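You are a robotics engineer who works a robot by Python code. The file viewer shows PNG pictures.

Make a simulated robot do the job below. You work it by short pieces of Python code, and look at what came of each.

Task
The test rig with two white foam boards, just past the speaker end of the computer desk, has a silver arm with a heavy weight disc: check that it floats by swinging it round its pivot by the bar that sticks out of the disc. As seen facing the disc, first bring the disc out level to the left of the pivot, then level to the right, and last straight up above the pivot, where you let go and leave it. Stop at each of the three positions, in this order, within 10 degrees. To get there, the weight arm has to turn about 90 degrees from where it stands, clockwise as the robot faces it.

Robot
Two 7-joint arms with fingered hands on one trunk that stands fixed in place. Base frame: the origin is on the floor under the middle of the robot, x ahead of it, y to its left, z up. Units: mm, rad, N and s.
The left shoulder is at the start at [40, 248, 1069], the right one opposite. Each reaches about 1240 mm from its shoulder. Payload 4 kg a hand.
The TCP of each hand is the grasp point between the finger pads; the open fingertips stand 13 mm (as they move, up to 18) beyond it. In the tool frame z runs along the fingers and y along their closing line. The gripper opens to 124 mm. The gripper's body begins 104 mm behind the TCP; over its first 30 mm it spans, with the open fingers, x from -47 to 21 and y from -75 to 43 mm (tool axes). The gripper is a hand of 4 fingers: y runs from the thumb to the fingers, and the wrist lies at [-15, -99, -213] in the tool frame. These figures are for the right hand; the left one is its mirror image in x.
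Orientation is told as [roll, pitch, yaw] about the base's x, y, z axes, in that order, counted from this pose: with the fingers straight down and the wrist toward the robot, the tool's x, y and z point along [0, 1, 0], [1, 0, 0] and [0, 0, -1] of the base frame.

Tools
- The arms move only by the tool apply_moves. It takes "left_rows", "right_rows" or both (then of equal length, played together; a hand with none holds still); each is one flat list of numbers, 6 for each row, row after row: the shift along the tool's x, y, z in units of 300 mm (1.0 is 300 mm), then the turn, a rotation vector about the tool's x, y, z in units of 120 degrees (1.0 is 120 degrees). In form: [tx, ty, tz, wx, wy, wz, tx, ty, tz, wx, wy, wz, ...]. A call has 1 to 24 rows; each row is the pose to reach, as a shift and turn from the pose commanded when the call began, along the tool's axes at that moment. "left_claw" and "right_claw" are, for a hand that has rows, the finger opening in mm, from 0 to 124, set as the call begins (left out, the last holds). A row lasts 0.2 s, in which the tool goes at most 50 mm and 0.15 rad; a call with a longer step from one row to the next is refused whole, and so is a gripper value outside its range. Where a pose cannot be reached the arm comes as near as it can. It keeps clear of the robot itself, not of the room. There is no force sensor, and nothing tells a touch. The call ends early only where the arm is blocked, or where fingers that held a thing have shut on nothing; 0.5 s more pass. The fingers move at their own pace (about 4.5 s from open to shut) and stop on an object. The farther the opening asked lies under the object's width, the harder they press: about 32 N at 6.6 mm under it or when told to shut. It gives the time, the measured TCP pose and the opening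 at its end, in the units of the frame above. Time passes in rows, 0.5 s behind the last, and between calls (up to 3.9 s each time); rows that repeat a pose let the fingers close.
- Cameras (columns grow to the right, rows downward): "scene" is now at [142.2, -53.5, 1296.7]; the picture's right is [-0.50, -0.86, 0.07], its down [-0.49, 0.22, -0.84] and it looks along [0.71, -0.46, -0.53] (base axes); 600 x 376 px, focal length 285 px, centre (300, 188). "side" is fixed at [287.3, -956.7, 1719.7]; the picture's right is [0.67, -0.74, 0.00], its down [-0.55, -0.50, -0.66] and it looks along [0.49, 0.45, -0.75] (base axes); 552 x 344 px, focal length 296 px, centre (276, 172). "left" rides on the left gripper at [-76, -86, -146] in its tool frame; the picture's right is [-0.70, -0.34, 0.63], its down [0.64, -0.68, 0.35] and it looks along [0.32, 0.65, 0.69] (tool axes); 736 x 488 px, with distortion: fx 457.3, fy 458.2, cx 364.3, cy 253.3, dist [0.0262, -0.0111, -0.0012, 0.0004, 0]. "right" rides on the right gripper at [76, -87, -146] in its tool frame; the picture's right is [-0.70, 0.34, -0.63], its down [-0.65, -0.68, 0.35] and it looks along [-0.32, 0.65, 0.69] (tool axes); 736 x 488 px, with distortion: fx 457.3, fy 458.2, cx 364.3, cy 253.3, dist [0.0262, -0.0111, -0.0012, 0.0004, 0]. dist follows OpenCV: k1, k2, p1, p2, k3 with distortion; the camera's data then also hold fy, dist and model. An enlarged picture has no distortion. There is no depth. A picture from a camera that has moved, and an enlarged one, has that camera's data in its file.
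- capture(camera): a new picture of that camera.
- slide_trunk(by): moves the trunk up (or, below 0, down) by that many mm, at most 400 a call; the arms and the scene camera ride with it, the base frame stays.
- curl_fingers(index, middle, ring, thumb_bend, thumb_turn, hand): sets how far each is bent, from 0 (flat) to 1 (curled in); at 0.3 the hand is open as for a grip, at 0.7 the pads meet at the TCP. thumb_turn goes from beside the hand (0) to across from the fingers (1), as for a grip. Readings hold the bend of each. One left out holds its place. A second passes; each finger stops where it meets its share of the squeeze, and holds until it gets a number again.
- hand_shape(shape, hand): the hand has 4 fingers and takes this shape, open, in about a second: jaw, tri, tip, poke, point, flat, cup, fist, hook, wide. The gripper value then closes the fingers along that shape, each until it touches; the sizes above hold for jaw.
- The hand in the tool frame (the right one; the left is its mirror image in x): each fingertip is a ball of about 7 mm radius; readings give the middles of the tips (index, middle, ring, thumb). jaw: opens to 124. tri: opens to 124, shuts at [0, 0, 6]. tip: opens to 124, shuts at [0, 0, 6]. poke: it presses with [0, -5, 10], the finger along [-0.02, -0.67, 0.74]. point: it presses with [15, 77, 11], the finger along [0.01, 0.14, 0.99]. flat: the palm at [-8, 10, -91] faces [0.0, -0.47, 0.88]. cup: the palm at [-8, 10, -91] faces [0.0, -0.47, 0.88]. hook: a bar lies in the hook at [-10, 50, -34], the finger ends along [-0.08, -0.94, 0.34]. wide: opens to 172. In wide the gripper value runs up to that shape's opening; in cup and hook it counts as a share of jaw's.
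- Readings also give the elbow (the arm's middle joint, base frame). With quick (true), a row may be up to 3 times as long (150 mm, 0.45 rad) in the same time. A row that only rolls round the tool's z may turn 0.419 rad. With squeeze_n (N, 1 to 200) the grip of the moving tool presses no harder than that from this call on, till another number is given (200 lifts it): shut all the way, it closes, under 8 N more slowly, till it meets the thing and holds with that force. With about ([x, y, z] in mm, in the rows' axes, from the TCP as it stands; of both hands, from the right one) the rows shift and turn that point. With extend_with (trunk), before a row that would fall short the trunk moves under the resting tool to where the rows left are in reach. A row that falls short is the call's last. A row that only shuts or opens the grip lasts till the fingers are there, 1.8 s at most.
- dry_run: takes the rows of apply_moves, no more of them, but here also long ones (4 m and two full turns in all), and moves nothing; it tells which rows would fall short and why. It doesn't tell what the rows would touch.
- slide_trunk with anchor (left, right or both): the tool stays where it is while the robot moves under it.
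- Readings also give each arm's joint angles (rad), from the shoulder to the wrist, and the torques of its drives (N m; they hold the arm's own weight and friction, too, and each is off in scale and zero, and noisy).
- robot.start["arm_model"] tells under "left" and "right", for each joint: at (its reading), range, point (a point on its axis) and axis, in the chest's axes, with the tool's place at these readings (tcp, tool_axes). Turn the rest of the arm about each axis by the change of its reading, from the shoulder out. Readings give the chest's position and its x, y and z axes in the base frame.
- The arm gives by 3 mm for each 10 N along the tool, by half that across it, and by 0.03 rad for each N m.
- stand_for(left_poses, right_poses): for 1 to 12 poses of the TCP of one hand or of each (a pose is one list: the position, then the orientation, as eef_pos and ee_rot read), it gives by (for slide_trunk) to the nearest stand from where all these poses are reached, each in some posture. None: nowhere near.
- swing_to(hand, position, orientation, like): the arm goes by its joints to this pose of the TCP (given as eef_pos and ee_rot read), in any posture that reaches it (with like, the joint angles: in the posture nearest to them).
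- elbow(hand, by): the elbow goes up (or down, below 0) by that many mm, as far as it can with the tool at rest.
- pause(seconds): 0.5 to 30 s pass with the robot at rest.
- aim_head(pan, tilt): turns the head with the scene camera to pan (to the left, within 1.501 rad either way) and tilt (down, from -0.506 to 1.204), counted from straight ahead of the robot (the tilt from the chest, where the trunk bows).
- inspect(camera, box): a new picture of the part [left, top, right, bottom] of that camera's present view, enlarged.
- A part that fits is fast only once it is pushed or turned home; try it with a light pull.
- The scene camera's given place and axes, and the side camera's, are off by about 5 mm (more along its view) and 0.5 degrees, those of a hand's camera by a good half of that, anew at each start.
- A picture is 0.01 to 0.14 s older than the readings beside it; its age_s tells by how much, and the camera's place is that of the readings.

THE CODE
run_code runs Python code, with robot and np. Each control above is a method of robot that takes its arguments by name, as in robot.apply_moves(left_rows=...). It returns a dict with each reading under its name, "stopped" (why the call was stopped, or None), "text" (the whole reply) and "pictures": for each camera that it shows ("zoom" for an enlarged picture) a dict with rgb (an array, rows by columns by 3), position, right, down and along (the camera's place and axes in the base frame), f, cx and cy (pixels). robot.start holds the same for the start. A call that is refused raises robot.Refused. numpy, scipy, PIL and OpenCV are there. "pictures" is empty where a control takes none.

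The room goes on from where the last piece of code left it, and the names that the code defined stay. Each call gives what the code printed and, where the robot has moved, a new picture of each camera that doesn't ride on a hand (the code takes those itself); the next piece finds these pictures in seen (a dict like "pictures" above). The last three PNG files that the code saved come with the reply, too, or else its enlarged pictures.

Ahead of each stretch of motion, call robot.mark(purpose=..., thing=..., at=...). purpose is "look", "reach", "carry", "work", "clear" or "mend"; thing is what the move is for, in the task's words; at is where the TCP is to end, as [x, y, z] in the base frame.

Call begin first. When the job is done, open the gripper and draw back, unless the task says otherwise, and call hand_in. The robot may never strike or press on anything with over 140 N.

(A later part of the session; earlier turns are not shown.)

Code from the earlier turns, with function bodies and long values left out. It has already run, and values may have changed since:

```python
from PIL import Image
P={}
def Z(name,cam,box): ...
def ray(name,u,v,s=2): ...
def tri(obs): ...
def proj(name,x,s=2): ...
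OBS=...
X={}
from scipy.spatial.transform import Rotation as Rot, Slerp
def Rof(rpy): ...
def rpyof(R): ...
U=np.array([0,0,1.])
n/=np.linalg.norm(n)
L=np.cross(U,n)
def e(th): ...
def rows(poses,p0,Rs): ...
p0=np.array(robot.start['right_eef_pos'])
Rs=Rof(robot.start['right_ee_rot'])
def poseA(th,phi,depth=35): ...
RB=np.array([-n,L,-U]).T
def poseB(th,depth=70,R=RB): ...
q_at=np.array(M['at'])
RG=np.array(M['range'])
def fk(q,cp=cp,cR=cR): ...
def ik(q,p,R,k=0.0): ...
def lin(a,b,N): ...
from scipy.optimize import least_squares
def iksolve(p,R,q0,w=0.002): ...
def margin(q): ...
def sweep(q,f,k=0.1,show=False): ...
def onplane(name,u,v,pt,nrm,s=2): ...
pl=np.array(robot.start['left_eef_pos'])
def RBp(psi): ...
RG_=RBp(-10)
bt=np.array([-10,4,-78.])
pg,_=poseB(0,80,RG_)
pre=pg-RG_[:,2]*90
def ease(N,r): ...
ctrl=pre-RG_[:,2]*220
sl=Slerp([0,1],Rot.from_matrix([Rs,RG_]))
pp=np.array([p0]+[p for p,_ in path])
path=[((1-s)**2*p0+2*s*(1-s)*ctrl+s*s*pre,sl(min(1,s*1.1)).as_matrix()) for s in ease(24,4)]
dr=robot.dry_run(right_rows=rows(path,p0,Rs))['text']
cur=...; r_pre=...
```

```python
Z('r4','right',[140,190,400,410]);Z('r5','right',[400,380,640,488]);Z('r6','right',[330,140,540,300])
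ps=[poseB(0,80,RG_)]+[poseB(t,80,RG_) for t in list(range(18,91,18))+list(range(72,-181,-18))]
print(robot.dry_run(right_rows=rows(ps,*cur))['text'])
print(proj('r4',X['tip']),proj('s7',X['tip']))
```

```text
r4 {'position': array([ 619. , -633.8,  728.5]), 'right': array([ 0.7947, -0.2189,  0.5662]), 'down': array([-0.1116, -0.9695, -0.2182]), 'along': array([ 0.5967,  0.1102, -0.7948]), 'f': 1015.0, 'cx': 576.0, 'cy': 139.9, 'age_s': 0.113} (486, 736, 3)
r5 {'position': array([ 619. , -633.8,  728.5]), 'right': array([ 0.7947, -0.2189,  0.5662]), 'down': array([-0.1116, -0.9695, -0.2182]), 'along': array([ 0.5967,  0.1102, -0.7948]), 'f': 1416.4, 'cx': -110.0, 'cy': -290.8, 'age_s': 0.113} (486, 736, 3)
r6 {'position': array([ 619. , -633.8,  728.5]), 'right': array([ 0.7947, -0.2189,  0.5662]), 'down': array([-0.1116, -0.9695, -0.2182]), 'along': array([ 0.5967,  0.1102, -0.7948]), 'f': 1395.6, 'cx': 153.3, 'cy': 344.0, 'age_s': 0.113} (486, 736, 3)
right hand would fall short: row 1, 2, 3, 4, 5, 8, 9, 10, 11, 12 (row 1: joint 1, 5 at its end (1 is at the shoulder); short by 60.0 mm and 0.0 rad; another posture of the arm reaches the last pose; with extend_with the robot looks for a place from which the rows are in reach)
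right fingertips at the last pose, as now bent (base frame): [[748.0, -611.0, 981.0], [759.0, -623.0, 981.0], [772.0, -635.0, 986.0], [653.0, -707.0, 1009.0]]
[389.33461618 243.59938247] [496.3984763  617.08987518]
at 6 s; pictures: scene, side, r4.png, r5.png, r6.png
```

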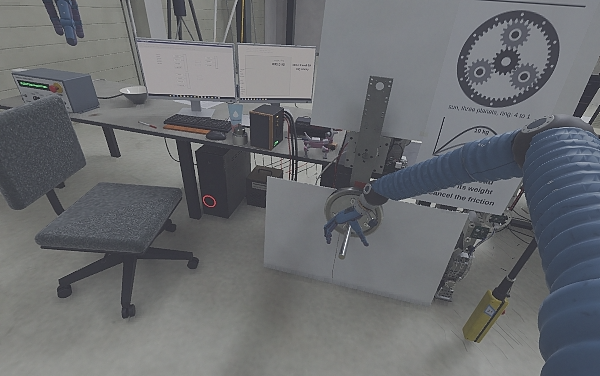

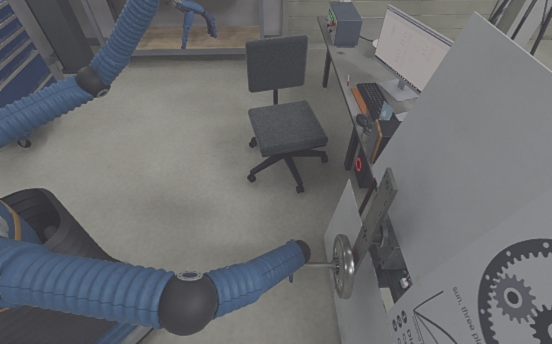

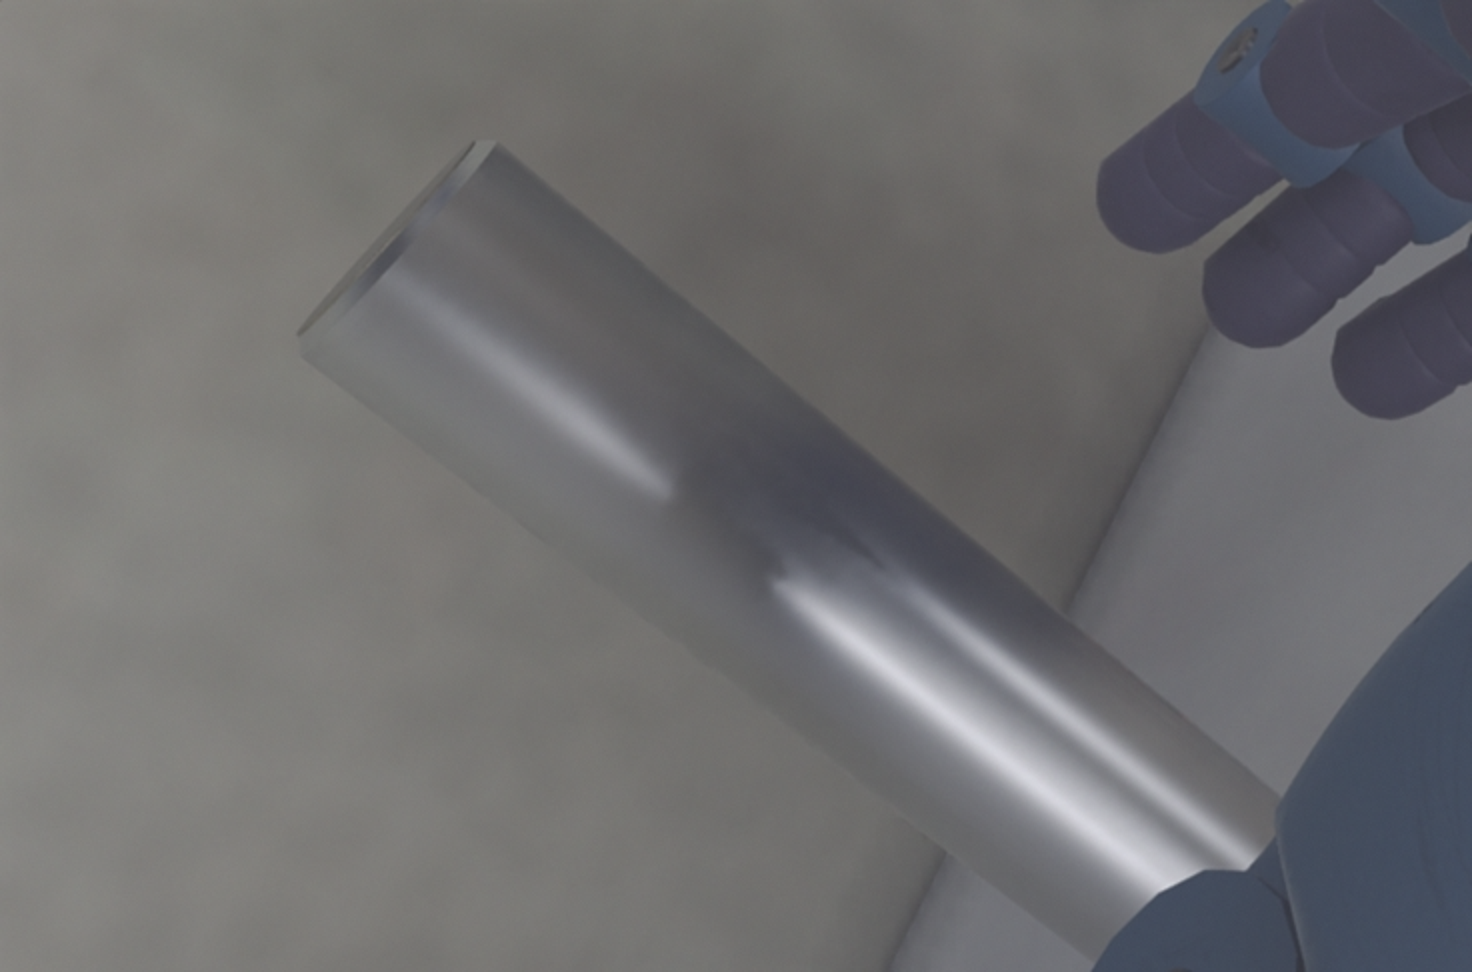

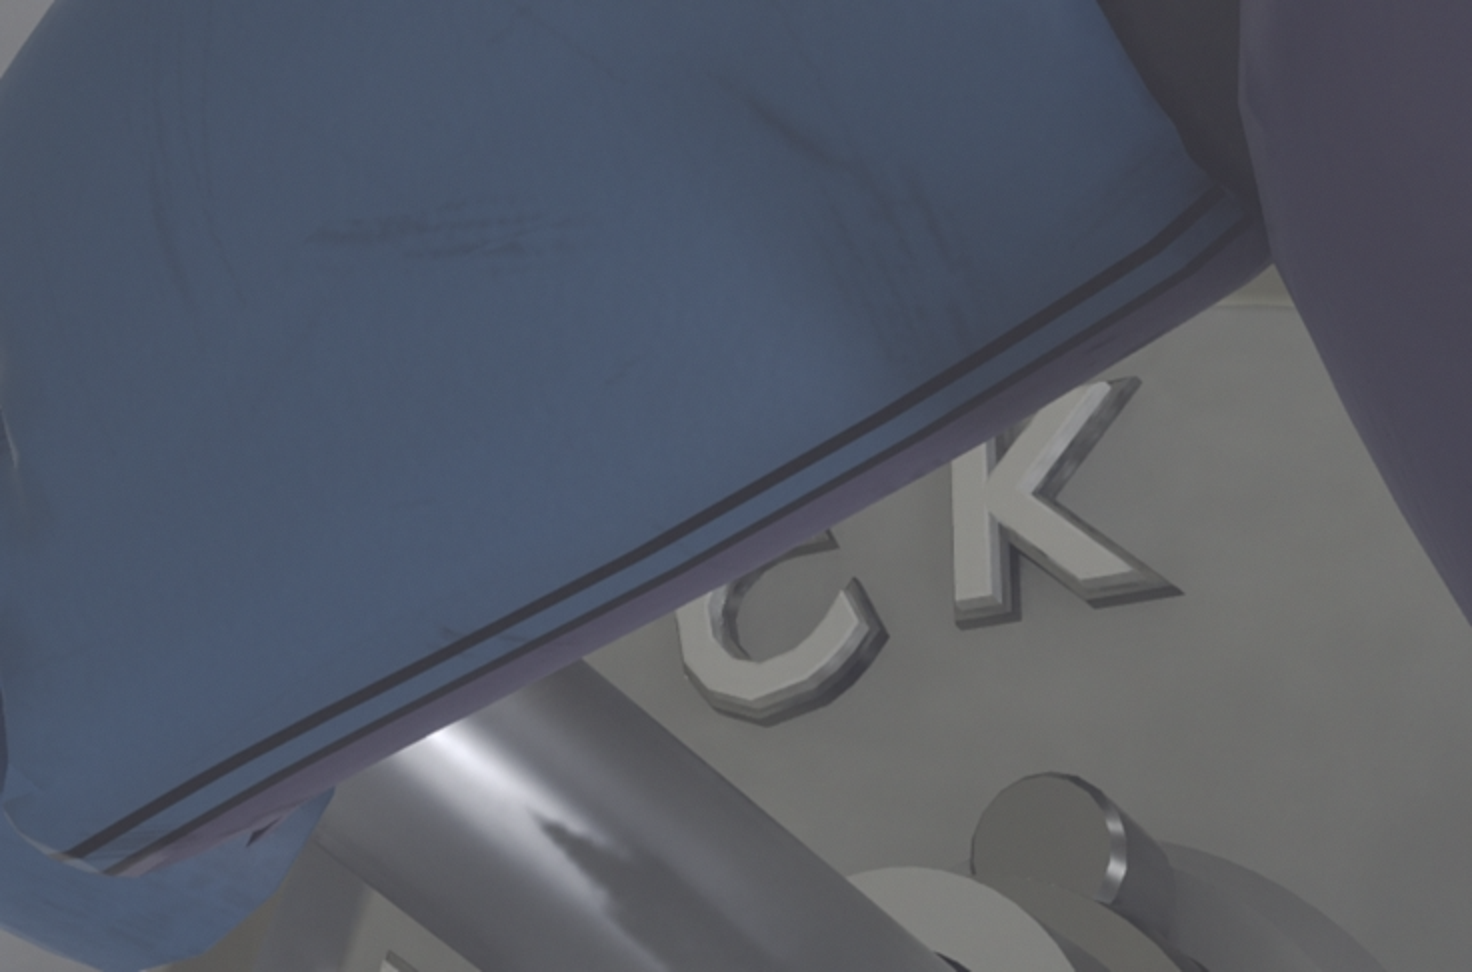

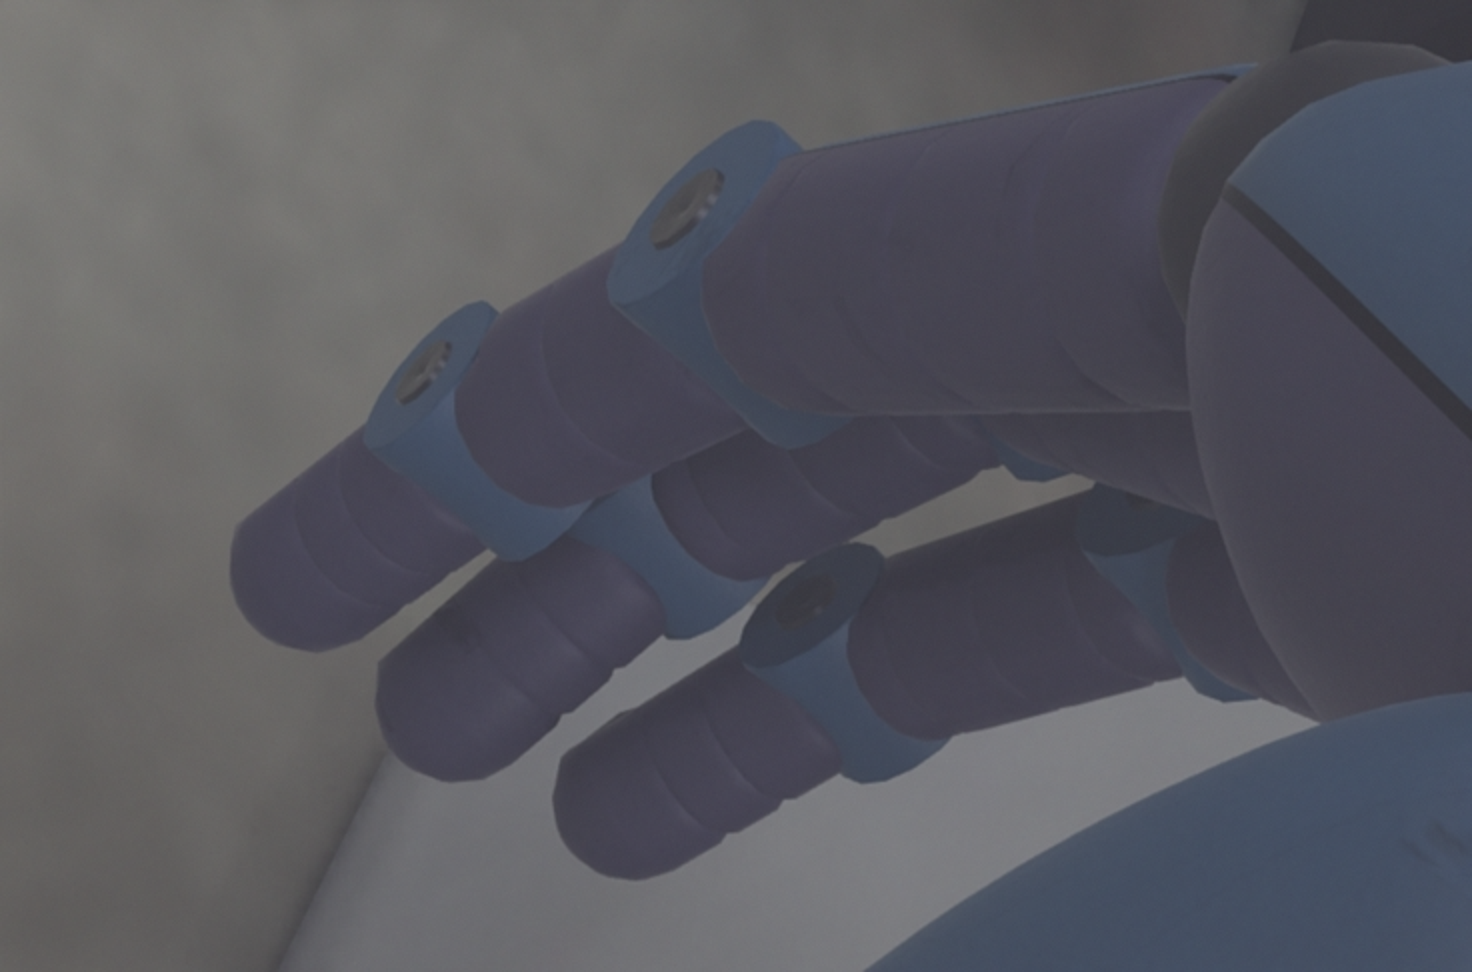

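```python
pm=np.array(r_pre['right_eef_pos']);Rm=Rof(r_pre['right_ee_rot']);ft=np.array(r_pre['right_fingertips'])
def projc(name,x,c,s=2):
    p=P[name];A=np.array([p['right'],p['down'],p['along']]).T
    d=Rot.from_rotvec(c[3:]).as_matrix().T@(A.T@(np.asarray(x)-p['position'])-c[:3])
    return np.array([(p['cx']+p['f']*d[0]/d[2]+.5)*s-.5,(p['cy']+p['f']*d[1]/d[2]+.5)*s-.5]),d[2]
OB={k:list(v) for k,v in OBS.items() if not k.startswith('board')}
OB['tip']+=[('r4',388,238),('s7',500,617)]
OB['Kc']=[('r5',1030,494),('s2',420,275),('r2',704,376)]
known=[('r6',312,566,pm+Rm@ft[0]),('r6',460,697,pm+Rm@ft[1]),('r6',635,799,pm+Rm@ft[2]),('s7',402,506,pm+Rm@ft[0]),('s7',684,523,pm+Rm@ft[3]),('d7',457,456,pm+Rm@ft[3]),('s4',285,524,p0+Rs@ft[0]),('s4',735,630,p0+Rs@ft[3]),('d4',376,598,p0+Rs@ft[3]),('d4',781,381,p0+Rs@ft[2]),('d4',709,343,p0+Rs@ft[0]),('d5',722,420,pl+Rs@np.array([-8.2,68.4,5.2])),('d5',369,547,pl+Rs@np.array([-.3,-68.4,1.4]))]
free=['Kc','red_l','red_r']
def unpack(v):
    cams={'s':v[0:6],'d':v[6:12],'r':v[12:18]};piv=v[18:21];yaw,rad,dt,dc,hr,top,w,bh,a0=v[21:30]
    nn=np.array([np.cos(yaw),np.sin(yaw),0]);Q=Rot.from_rotvec(nn*a0).as_matrix();LL=Q@np.cross(U,nn);UU=Q@U
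    pts=dict(pivot=piv,tip=piv-UU*rad-nn*dt,collar=piv-UU*rad-nn*dc,h_up=piv+UU*hr,h_dn=piv-UU*hr,h_l=piv+LL*hr,h_r=piv-LL*hr,top_l=piv+UU*top+LL*w,top_r=piv+UU*top-LL*w,bighole=piv+UU*bh)
    for i,k in enumerate(free): pts[k]=v[30+3*i:33+3*i]
    return cams,pts
def res(v):
    cams,pts=unpack(v);o=[]
    for k,ob in OB.items():
        for nm,u,vv in ob:
            uv,z=projc(nm,pts[k],cams[nm[0]]);o+=list((uv-[u,vv])/2/P[nm]['f']*z/0.8)
    for nm,u,vv,x in known:
        uv,z=projc(nm,x,cams[nm[0]]);o+=list((uv-[u,vv])/2/P[nm]['f']*z/1.5)
    for k,c in cams.items():
        f=0.6 if k=='r' else 1;o+=list(c[:3]/(np.array([3,3,6])*f))+list(c[3:]/(0.006*f))
    return np.array(o)
v0=np.r_[np.zeros(18),X['pivot'],np.arctan2(n[1],n[0]),259,316,78,24,297,40,268,0,tri(OB['Kc'])[0],X['red_l'],X['red_r']]
s=least_squares(res,v0,x_scale='jac');sd=np.sqrt(np.diag(np.linalg.inv(s.jac.T@s.jac)))
CAM,PTS=unpack(s.x);print('rms',np.sqrt((s.fun**2).mean()),np.abs(s.fun).max());print(s.x[18:30].round(3),sd[18:30].round(3),np.degrees(s.x[21]),np.degrees(v0[21]));print(PTS['tip'],{k:c.round(4) for k,c in CAM.items()})
print('tip in tool',Rm.T@(PTS['tip']-pm))
q=np.array(r_pre['right_joint angles']);t,Rt,J,ps_=fk(q);Rt=Rot.from_matrix(Rt).as_matrix()
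for i in range(40):
    J=fk(q)[2];N=np.linalg.svd(J)[2][-1]
    if fk(q+N*.01)[3][3][2]>fk(q)[3][3][2]: N=-N
    q=ik(q+N*.12,t,Rt)
    if i%3==0: print(q.round(2),fk(q)[3][3].round(0))
```

```text
rms 0.5744904578849781 1.8409561379729082
[ 885.967 -832.012  810.802   -0.839  261.038  315.429   76.968   24.52   298.272   39.72   269.129   -0.   ] [1.219 0.838 1.203 0.003 1.117 0.918 0.936 0.267 0.778 0.442 0.873 0.002] -48.06176406469895 -47.91906958409873
[ 675.11559887 -597.41222629  549.76389226] {'s': array([-2.7121, -3.0521,  2.997 , -0.0022,  0.0012,  0.0096]), 'd': array([-1.1841, -4.4975,  2.8749, -0.0014,  0.0025, -0.0048]), 'r': array([ 2.8261,  0.9216,  0.0196, -0.0007, -0.0015,  0.0014])}
tip in tool [66.43078608 10.04681435 15.95091888]
[-1.15  2.07  0.55  1.37  2.49 -0.53 -1.09] [ 304. -696. 1111.]
[-1.27  2.    0.76  1.37  2.28 -0.6  -0.96] [ 281. -711. 1081.]
[-1.42  1.95  1.01  1.37  2.11 -0.67 -0.88] [ 262. -720. 1050.]
[-1.6   1.92  1.27  1.37  1.98 -0.73 -0.82] [ 246. -725. 1021.]
[-1.8   1.91  1.54  1.37  1.87 -0.8  -0.79] [ 233. -727.  992.]
[-2.    1.92  1.82  1.37  1.77 -0.87 -0.76] [ 222. -726.  963.]
[-2.19  1.94  2.09  1.37  1.67 -0.95 -0.75] [ 211. -721.  930.]
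[-2.36  2.    2.37  1.37  1.56 -1.04 -0.74] [ 202. -711.  892.]
[-2.51  2.08  2.63  1.37  1.43 -1.16 -0.75] [ 196. -693.  845.]
[-2.6   2.2   2.88  1.37  1.28 -1.29 -0.79] [ 196. -662.  792.]
[-2.63  2.35  3.1   1.37  1.11 -1.44 -0.85] [ 206. -617.  739.]
[-2.62  2.51  3.3   1.37  0.91 -1.59 -0.94] [ 228. -561.  696.]
[-2.57  2.66  3.48  1.37  0.71 -1.71 -1.05] [ 259. -500.  668.]
[-2.5   2.8   3.66  1.37  0.49 -1.8  -1.19] [ 298. -440.  658.]
at 6 s; pictures: none, as the robot has not moved
```

```python
yaw=s.x[21];n=np.array([np.cos(yaw),np.sin(yaw),0]);L=np.cross(U,n);RAD=260.5
Ctip=PTS['tip']+U*RAD
for dz in [0,70,90,120,150,180,210,230]:
    ps=[poseB(0,80,RG_)]+[poseB(t,80,RG_) for t in list(range(18,91,18))+list(range(72,-181,-18))]
    if dz==0: print(robot.stand_for(right_poses=[[float(v) for v in np.r_[p,rpyof(R)]] for p,R in ps[::2]])['text'])
    ps=[(p+U*dz,R) for p,R in ps]
    print(dz,robot.dry_run(right_rows=rows(ps,*cur))['text'].split('\n')[0])
from scipy.optimize import minimize
def bestq(p,R,q):
    for i in range(150):
        t,Rt,J,_=fk(q);er=np.r_[(p-t)/1000,Rot.from_matrix(R@Rt.T).as_rotvec()];Ji=np.linalg.pinv(J)
        g=np.exp(-6*(q-RG[:,0]))-np.exp(-6*(RG[:,1]-q));g/=np.abs(g).sum()
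        dq=Ji@er;q=q+dq/max(1,np.abs(dq).max()/.1)+(np.eye(7)-Ji@J)@g*0.15
    return q
for dz in [80,130,180,230]:
    q=np.array(r_pre['right_joint angles']);print(dz)
    for t in [0,20,40,60,90]:
        p,R=poseB(t,80,RG_);q=bestq(p+U*dz,R,q);print('  ',t,q.round(2),margin(q).min().round(2),fk(q)[3][3].round(0))
```

```text
by: -200.0
0 right hand would fall short: row 1, 2, 3, 4, 5, 8, 9, 10, 11, 12 (row 1: joint 1, 5 at its end (1 is at the shoulder); short by 65.0 mm and 0.0 rad; another posture of the arm reaches the last pose; with extend_with the robot looks for a place from which the rows are in reach)
70 right hand would fall short: row 2, 10 (row 2: joint 1, 5 at its end (1 is at the shoulder); short by 21.0 mm and 0.0 rad; another posture of the arm reaches the last pose; with extend_with the robot looks for a place from which the rows are in reach)
90 every row is in reach
120 every row is in reach
150 every row is in reach
180 every row is in reach
210 every row is in reach
230 every row is in reach
80
   0 [-1.18  2.11  0.48  1.31  2.68 -0.52 -1.24] -0.02 [ 321. -686. 1107.]
   20 [-1.21  2.23  0.53  1.25  2.68 -0.52 -1.14] -0.06 [ 374. -647. 1109.]
   40 [-1.19  2.33  0.57  1.2   2.64 -0.57 -1.02] -0.04 [ 410. -612. 1125.]
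   60 [-1.14  2.38  0.62  1.17  2.57 -0.65 -0.89] 0.01 [ 426. -590. 1151.]
   90 [-1.03  2.39  0.72  1.16  2.43 -0.82 -0.74] 0.13 [ 415. -588. 1197.]
130
   0 [-1.06  2.08  0.45  1.37  2.57 -0.56 -1.14] 0.09 [ 300. -696. 1134.]
   20 [-1.11  2.2   0.51  1.31  2.59 -0.56 -1.05] 0.04 [ 357. -657. 1138.]
   40 [-1.11  2.3   0.57  1.25  2.56 -0.61 -0.94] 0.04 [ 395. -622. 1153.]
   60 [-1.07  2.36  0.64  1.2   2.5  -0.71 -0.83] 0.08 [ 412. -599. 1174.]
   90 [-0.98  2.37  0.76  1.16  2.38 -0.89 -0.7 ] 0.17 [ 405. -592. 1212.]
180
   0 [-0.95  2.04  0.43  1.42  2.47 -0.62 -1.04] 0.21 [ 279. -704. 1155.]
   20 [-1.02  2.18  0.51  1.35  2.51 -0.61 -0.97] 0.13 [ 339. -665. 1162.]
   40 [-1.03  2.28  0.58  1.28  2.49 -0.67 -0.87] 0.12 [ 379. -631. 1175.]
   60 [-1.01  2.34  0.67  1.22  2.44 -0.77 -0.77] 0.14 [ 399. -606. 1193.]
   90 [-0.95  2.36  0.81  1.15  2.34 -0.97 -0.67] 0.2 [ 397. -595. 1226.]
230
   0 [-0.84  2.01  0.43  1.45  2.38 -0.69 -0.96] 0.31 [ 257. -712. 1171.]
   20 [-0.94  2.15  0.51  1.38  2.43 -0.68 -0.9 ] 0.22 [ 321. -673. 1182.]
   40 [-0.97  2.26  0.6   1.3   2.43 -0.73 -0.81] 0.18 [ 363. -638. 1194.]
   60 [-0.96  2.32  0.7   1.23  2.39 -0.84 -0.73] 0.19 [ 387. -612. 1210.]
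   90 [-0.92  2.36  0.86  1.13  2.31 -1.05 -0.64] 0.21 [ 392. -595. 1237.]
at 6 s; pictures: scene, side
```

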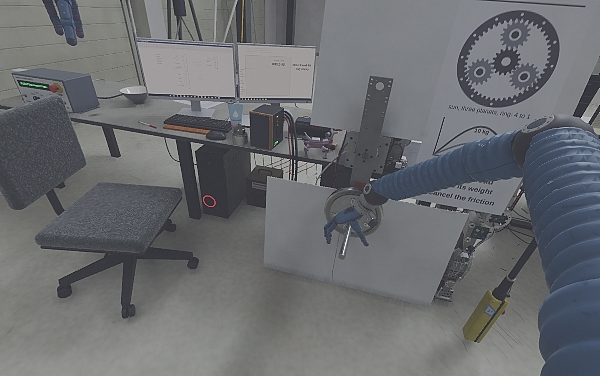

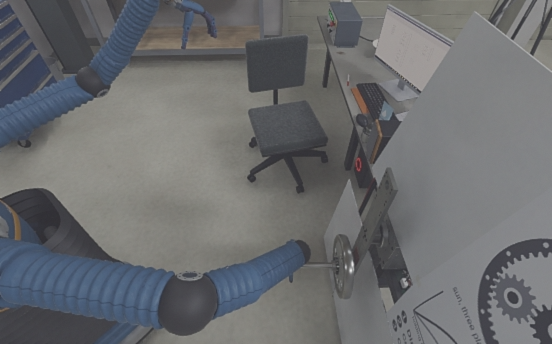

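```python
pg,_=poseB(0,80,RG_)
robot.mark(purpose='reach',thing='the bar that sticks out of the disc',at=[float(v) for v in pg])
r=robot.slide_trunk(by=-200,anchor='right');print(r['text'])
print(robot.dry_run(right_rows=[0,0,0,0,0,0])['text'])
pm=np.array(r['right_eef_pos']);Rm=Rof(r['right_ee_rot']);ft=np.array(r['right_fingertips'])
print('from measured',(pm+ft@Rm.T).round(1).tolist());print('from old command',(cur[0]+ft@cur[1].T).round(1).tolist())
ps=[poseB(0,80,RG_)]+[poseB(t,80,RG_) for t in list(range(18,91,18))+list(range(72,-181,-18))]
print(robot.dry_run(right_rows=rows(ps,pm,Rm))['text'])
Z('r7','right',[140,190,400,410]);print(projc('r7',PTS['tip'],CAM['r']))
```

```text
time: 10.2
left_eef_pos: [906.5, -1.1, 1020.3]
left_ee_rot: [0.003, 0.004, 0.0]
left_finger_gap: 123.9
left_shape: jaw
left_bend: [0.3, 0.3, 0.3, 0.3, 0.98]
left_fingertips: [[-8.2, 68.4, 5.2], [8.9, 69.3, 4.2], [25.3, 70.2, -0.3], [-0.3, -68.4, 1.4]]
left_joint angles: [2.054, 0.084, -0.63, 1.3, 0.611, -2.026, 0.653]
left_joint torques: [46.89, -1.9, 9.38, 2.51, -0.36, 0.37, 0.56]
left_elbow: [619.0, 272.4, 871.5]
right_eef_pos: [715.8, -651.7, 569.0]
right_ee_rot: [-0.002, 0.179, 0.732]
right_finger_gap: 123.7
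right_shape: jaw
right_bend: [0.3, 0.3, 0.3, 0.3, 0.98]
right_fingertips: [[7.7, 69.6, 5.6], [-9.0, 69.5, 4.2], [-26.1, 70.1, 0.2], [-0.2, -69.7, 1.1]]
right_joint angles: [-0.044, 1.983, 0.103, 1.656, 2.299, -0.757, -0.829]
right_joint torques: [19.13, 27.02, 21.75, -4.4, 0.39, 0.24, -0.12]
right_elbow: [237.6, -722.9, 1004.0]
trunk travel left (down, up): [-32.0, 446.0]
chest position: [72.3, -3.9, 851.1]
chest axes: [[0.8888, 0.0019, -0.4583], [0.0001, 1.0, 0.0042], [0.4583, -0.0037, 0.8888]]
head pan, tilt: [-0.536, 0.433]
every row is in reach
right fingertips at the last pose, as now bent (base frame): [[760.0, -602.0, 552.0], [771.0, -614.0, 552.0], [784.0, -626.0, 557.0], [665.0, -698.0, 580.0]]
from measured [[760.9, -600.9, 551.1], [772.1, -613.2, 552.5], [784.5, -625.0, 556.4], [664.8, -697.8, 580.3]]
from old command [[761.8, -599.4, 548.6], [773.1, -611.7, 550.0], [785.5, -623.5, 553.8], [665.8, -696.7, 577.2]]
every row is in reach
right fingertips at the last pose, as now bent (base frame): [[752.0, -612.0, 978.0], [763.0, -624.0, 978.0], [776.0, -636.0, 983.0], [657.0, -708.0, 1005.0]]
r7 {'position': array([ 619.8, -634.7,  728.4]), 'right': array([ 0.7943, -0.2193,  0.5666]), 'down': array([-0.1116, -0.9693, -0.2188]), 'along': array([ 0.5973,  0.1105, -0.7944]), 'f': 1015.0, 'cx': 576.0, 'cy': 139.9, 'age_s': 0.101} (486, 736, 3)
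(array([381.72390808, 232.98838652]), np.float64(179.1477059209279))
at 10 s; pictures: scene, side, r7.png
```

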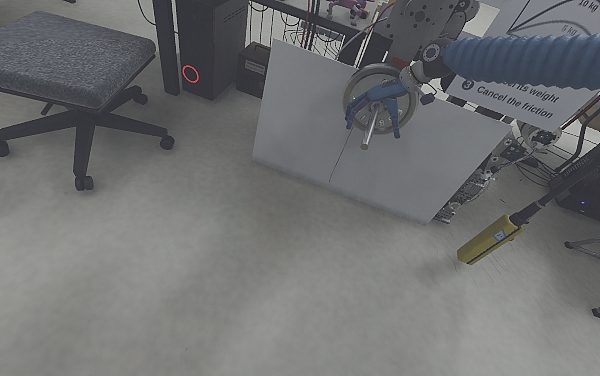

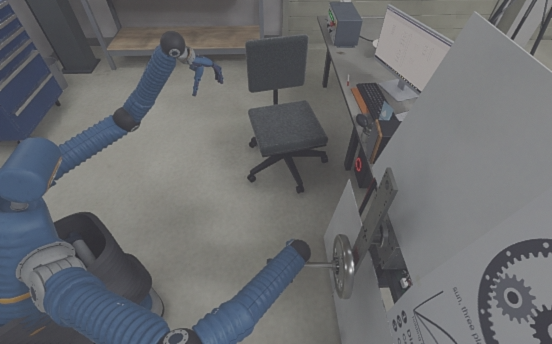

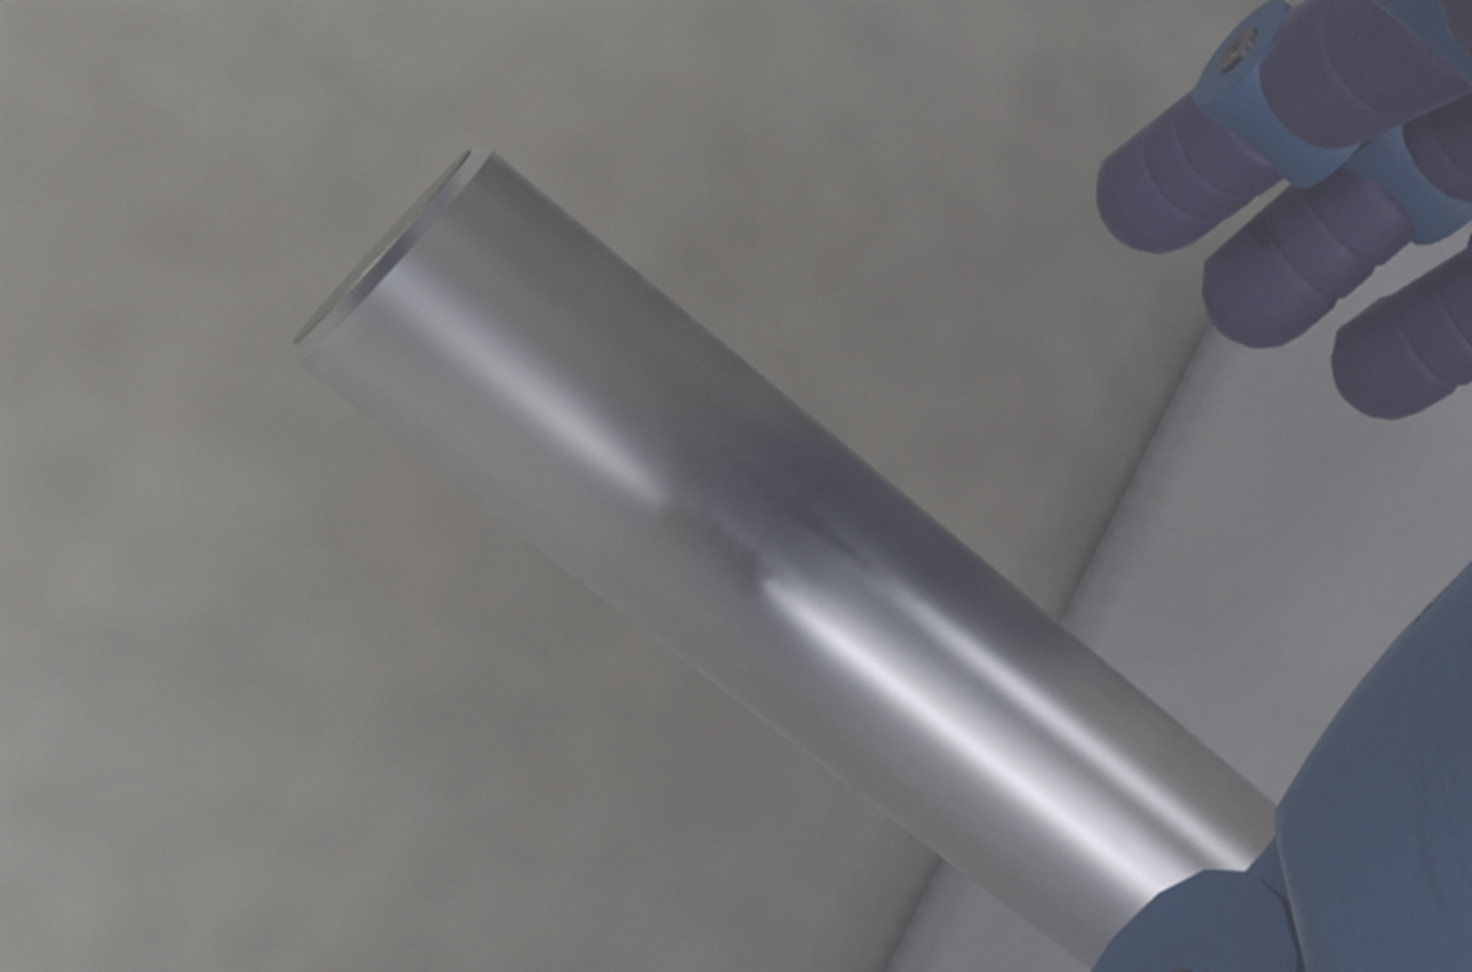

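```python
KEY='right fingertips at the last pose, as now bent (base frame)'
def cmdpose(ft):
    g=lambda v:np.array(robot.dry_run(right_rows=[float(x) for x in v]+[0,0,0])[KEY]).mean(0)
    a=[g(np.eye(3)[i]) for i in range(3)];b=[g(-np.eye(3)[i]) for i in range(3)]
    R=Rot.from_matrix(((np.array(a)-np.array(b))/600).T).as_matrix()
    return np.mean(a+b,0)-R@np.mean(ft,0),R
cur=cmdpose(ft);print(cur[0],rpyof(cur[1]))
assert np.linalg.norm(cur[0]-pm)<4
robot.mark(purpose='look',thing='the silver arm with the weight disc',at=[float(v) for v in cur[0]])
r=robot.aim_head(pan=-0.87,tilt=0.0)
RB=np.array([-n,L,-U]).T;RG_=RBp(-10)
bt=np.array([-10,4,-76.])
pg,_=poseB(0,80,RG_)
sl=Slerp([0,1],Rot.from_matrix([cur[1],RG_]))
path=[(cur[0]+(pg-cur[0])*u,sl(min(u,1)).as_matrix()) for u in ease(7,3)]
robot.mark(purpose='reach',thing='the bar that sticks out of the disc',at=[float(v) for v in pg])
r=robot.apply_moves(right_rows=rows(path,*cur));cur=(pg,RG_)
def show(r): print('stopped',r['stopped']);print('\n'.join(l for l in r['text'].split('\n') if not l.startswith('left')))
show(r);print(pg,rpyof(RG_))
def around(name,cam,x,h):
    P['_']=robot.capture(camera=cam)['pictures'][cam];u,v=proj('_',x,1);H,W=P['_']['rgb'].shape[:2]
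    Z(name,cam,[int(max(0,u-h)),int(max(0,v-h)),int(min(W,u+h)),int(min(H,v+h))])
P['r8']=robot.capture(camera='right')['pictures']['right'];Image.fromarray(P['r8']['rgb']).save('r8.png')
around('s8','scene',pg+RG_@bt,42)
```

```text
[ 715.17958599 -652.36040971  569.18431612] [-0.00302467  0.17574551  0.73326414]
stopped None
time: 13.4
right_eef_pos: [708.9, -661.6, 474.2]
right_ee_rot: [-0.002, 0.179, 0.732]
right_finger_gap: 123.7
right_shape: jaw
right_bend: [0.3, 0.3, 0.3, 0.3, 0.98]
right_fingertips: [[7.7, 69.6, 5.6], [-9.0, 69.5, 4.2], [-26.1, 70.1, 0.2], [-0.2, -69.7, 1.1]]
right_joint angles: [-0.258, 1.95, 0.183, 1.62, 2.3, -0.644, -0.901]
right_joint torques: [18.74, 23.71, 21.5, -4.48, 0.42, 0.36, -0.13]
right_elbow: [260.5, -728.5, 961.6]
right joints allow a turn about the tool's z of: [0.698, -2.443]
trunk travel left (down, up): [-32.0, 446.0]
chest position: [71.0, -3.3, 852.8]
chest axes: [[0.8894, 0.0019, -0.4572], [0.0, 1.0, 0.0042], [0.4572, -0.0037, 0.8894]]
head pan, tilt: [-0.867, 0.0]
[ 709.151388   -660.93564272  475.61309574] [-0.          0.17453293  0.7319603 ]
s8 {'position': array([ 271.9,  -75.8, 1067.1]), 'right': array([-0.6783, -0.6483,  0.3459]), 'down': array([-0.4575,  0.0042, -0.8892]), 'along': array([ 0.575 , -0.7614, -0.2995]), 'f': 1277.5, 'cx': 470.1, 'cy': -179.0, 'age_s': 0.106} (376, 600, 3)
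at 13 s; pictures: scene, side, r8.png, s8.png
```

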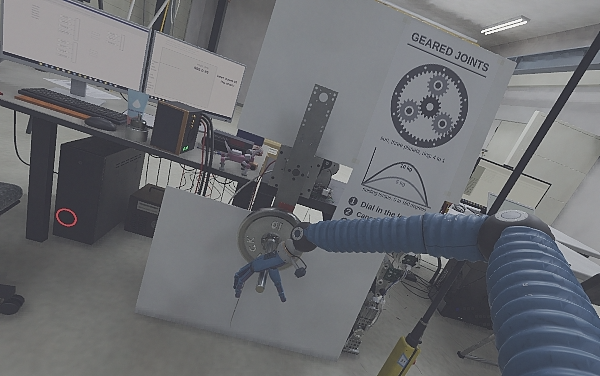

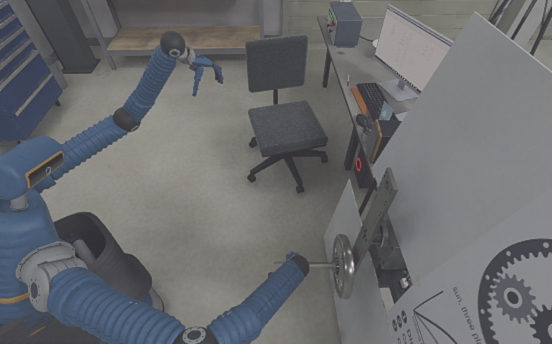

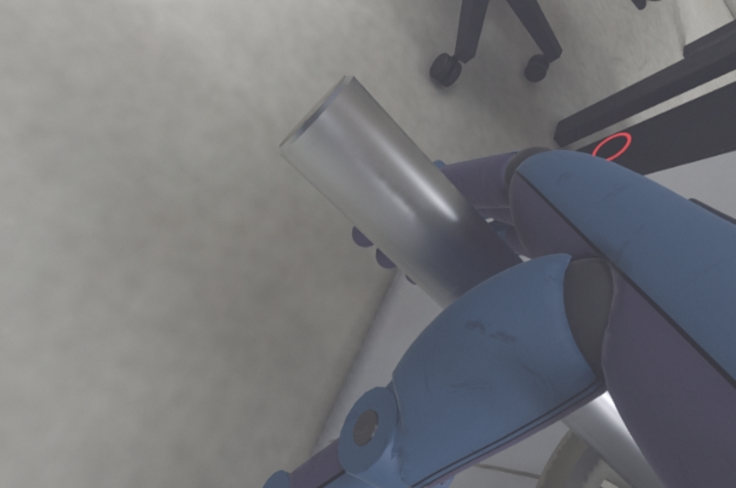

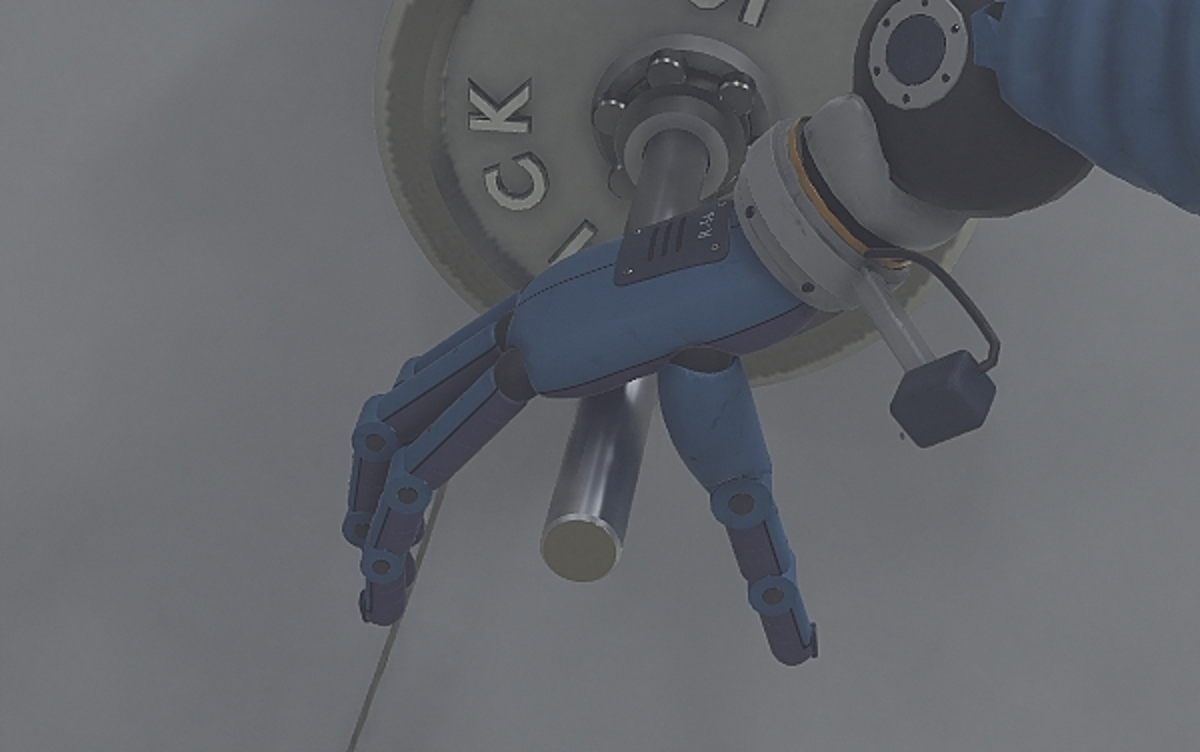

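```python
Z('r9','right',[240,40,540,320])
P['s9']=seen['scene']
print('pendant',tri([('s5',598,343),('s9',403,360,1)]))
print('tip pred',projc('r9',PTS['tip'],CAM['r']),projc('s8',PTS['tip'],CAM['s']),projc('s8',PTS['collar'],CAM['s']))
robot.mark(purpose='reach',thing='the bar that sticks out of the disc',at=[float(v) for v in pg])
r=robot.curl_fingers(index=1,middle=1,ring=1,hand='right');show(r)
Z('r10','right',[240,40,540,320])
around('s10','scene',pg+RG_@bt,42)
```

```text
r9 {'position': array([ 614.3, -643.8,  633.1]), 'right': array([ 0.7948, -0.2196,  0.5657]), 'down': array([-0.1114, -0.9692, -0.2197]), 'along': array([ 0.5965,  0.1116, -0.7948]), 'f': 800.4, 'cx': 323.3, 'cy': 369.9, 'age_s': 0.095} (486, 736, 3)
pendant (array([  334.18948754, -1176.16001449,   281.37173063]), [2.4, 2.4])
tip pred (array([472.9984795 , 228.78424329]), np.float64(107.66350271988185)) (array([581.58907652, 544.05880592]), np.float64(781.432865614385)) (array([677.30419824, 153.29907551]), np.float64(1007.9732712132076))
stopped None
time: 14.7
right_eef_pos: [709.1, -661.6, 474.4]
right_ee_rot: [-0.002, 0.179, 0.732]
right_finger_gap: 76.8
right_shape: fingers
right_bend: [0.6, 0.61, 0.59, 0.31, 0.98]
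right_fingertips: [[8.5, 22.8, 4.3], [-10.7, 24.7, 0.0], [-29.6, 25.1, -1.6], [-0.2, -69.7, 1.1]]
right_joint angles: [-0.257, 1.95, 0.183, 1.62, 2.3, -0.644, -0.901]
right_joint torques: [17.74, 23.74, 21.46, -3.61, 0.22, 0.22, -0.31]
right_elbow: [260.5, -728.5, 961.6]
trunk travel left (down, up): [-32.0, 446.0]
chest position: [71.1, -3.3, 852.6]
chest axes: [[0.8892, 0.0019, -0.4575], [0.0, 1.0, 0.0042], [0.4575, -0.0038, 0.8892]]
head pan, tilt: [-0.867, 0.0]
r10 {'position': array([ 614.3, -643.8,  633.3]), 'right': array([ 0.7945, -0.2195,  0.5661]), 'down': array([-0.1111, -0.9692, -0.2198]), 'along': array([ 0.597 ,  0.1117, -0.7945]), 'f': 800.4, 'cx': 323.3, 'cy': 369.9, 'age_s': 0.091} (486, 736, 3)
s10 {'position': array([ 272.2,  -75.8, 1066.9]), 'right': array([-0.6781, -0.6484,  0.3461]), 'down': array([-0.4578,  0.0042, -0.889 ]), 'along': array([ 0.5749, -0.7613, -0.2997]), 'f': 1277.5, 'cx': 470.1, 'cy': -179.0, 'age_s': 0.102} (376, 600, 3)
at 15 s; pictures: scene, side, r9.png, r10.png, s10.png
```

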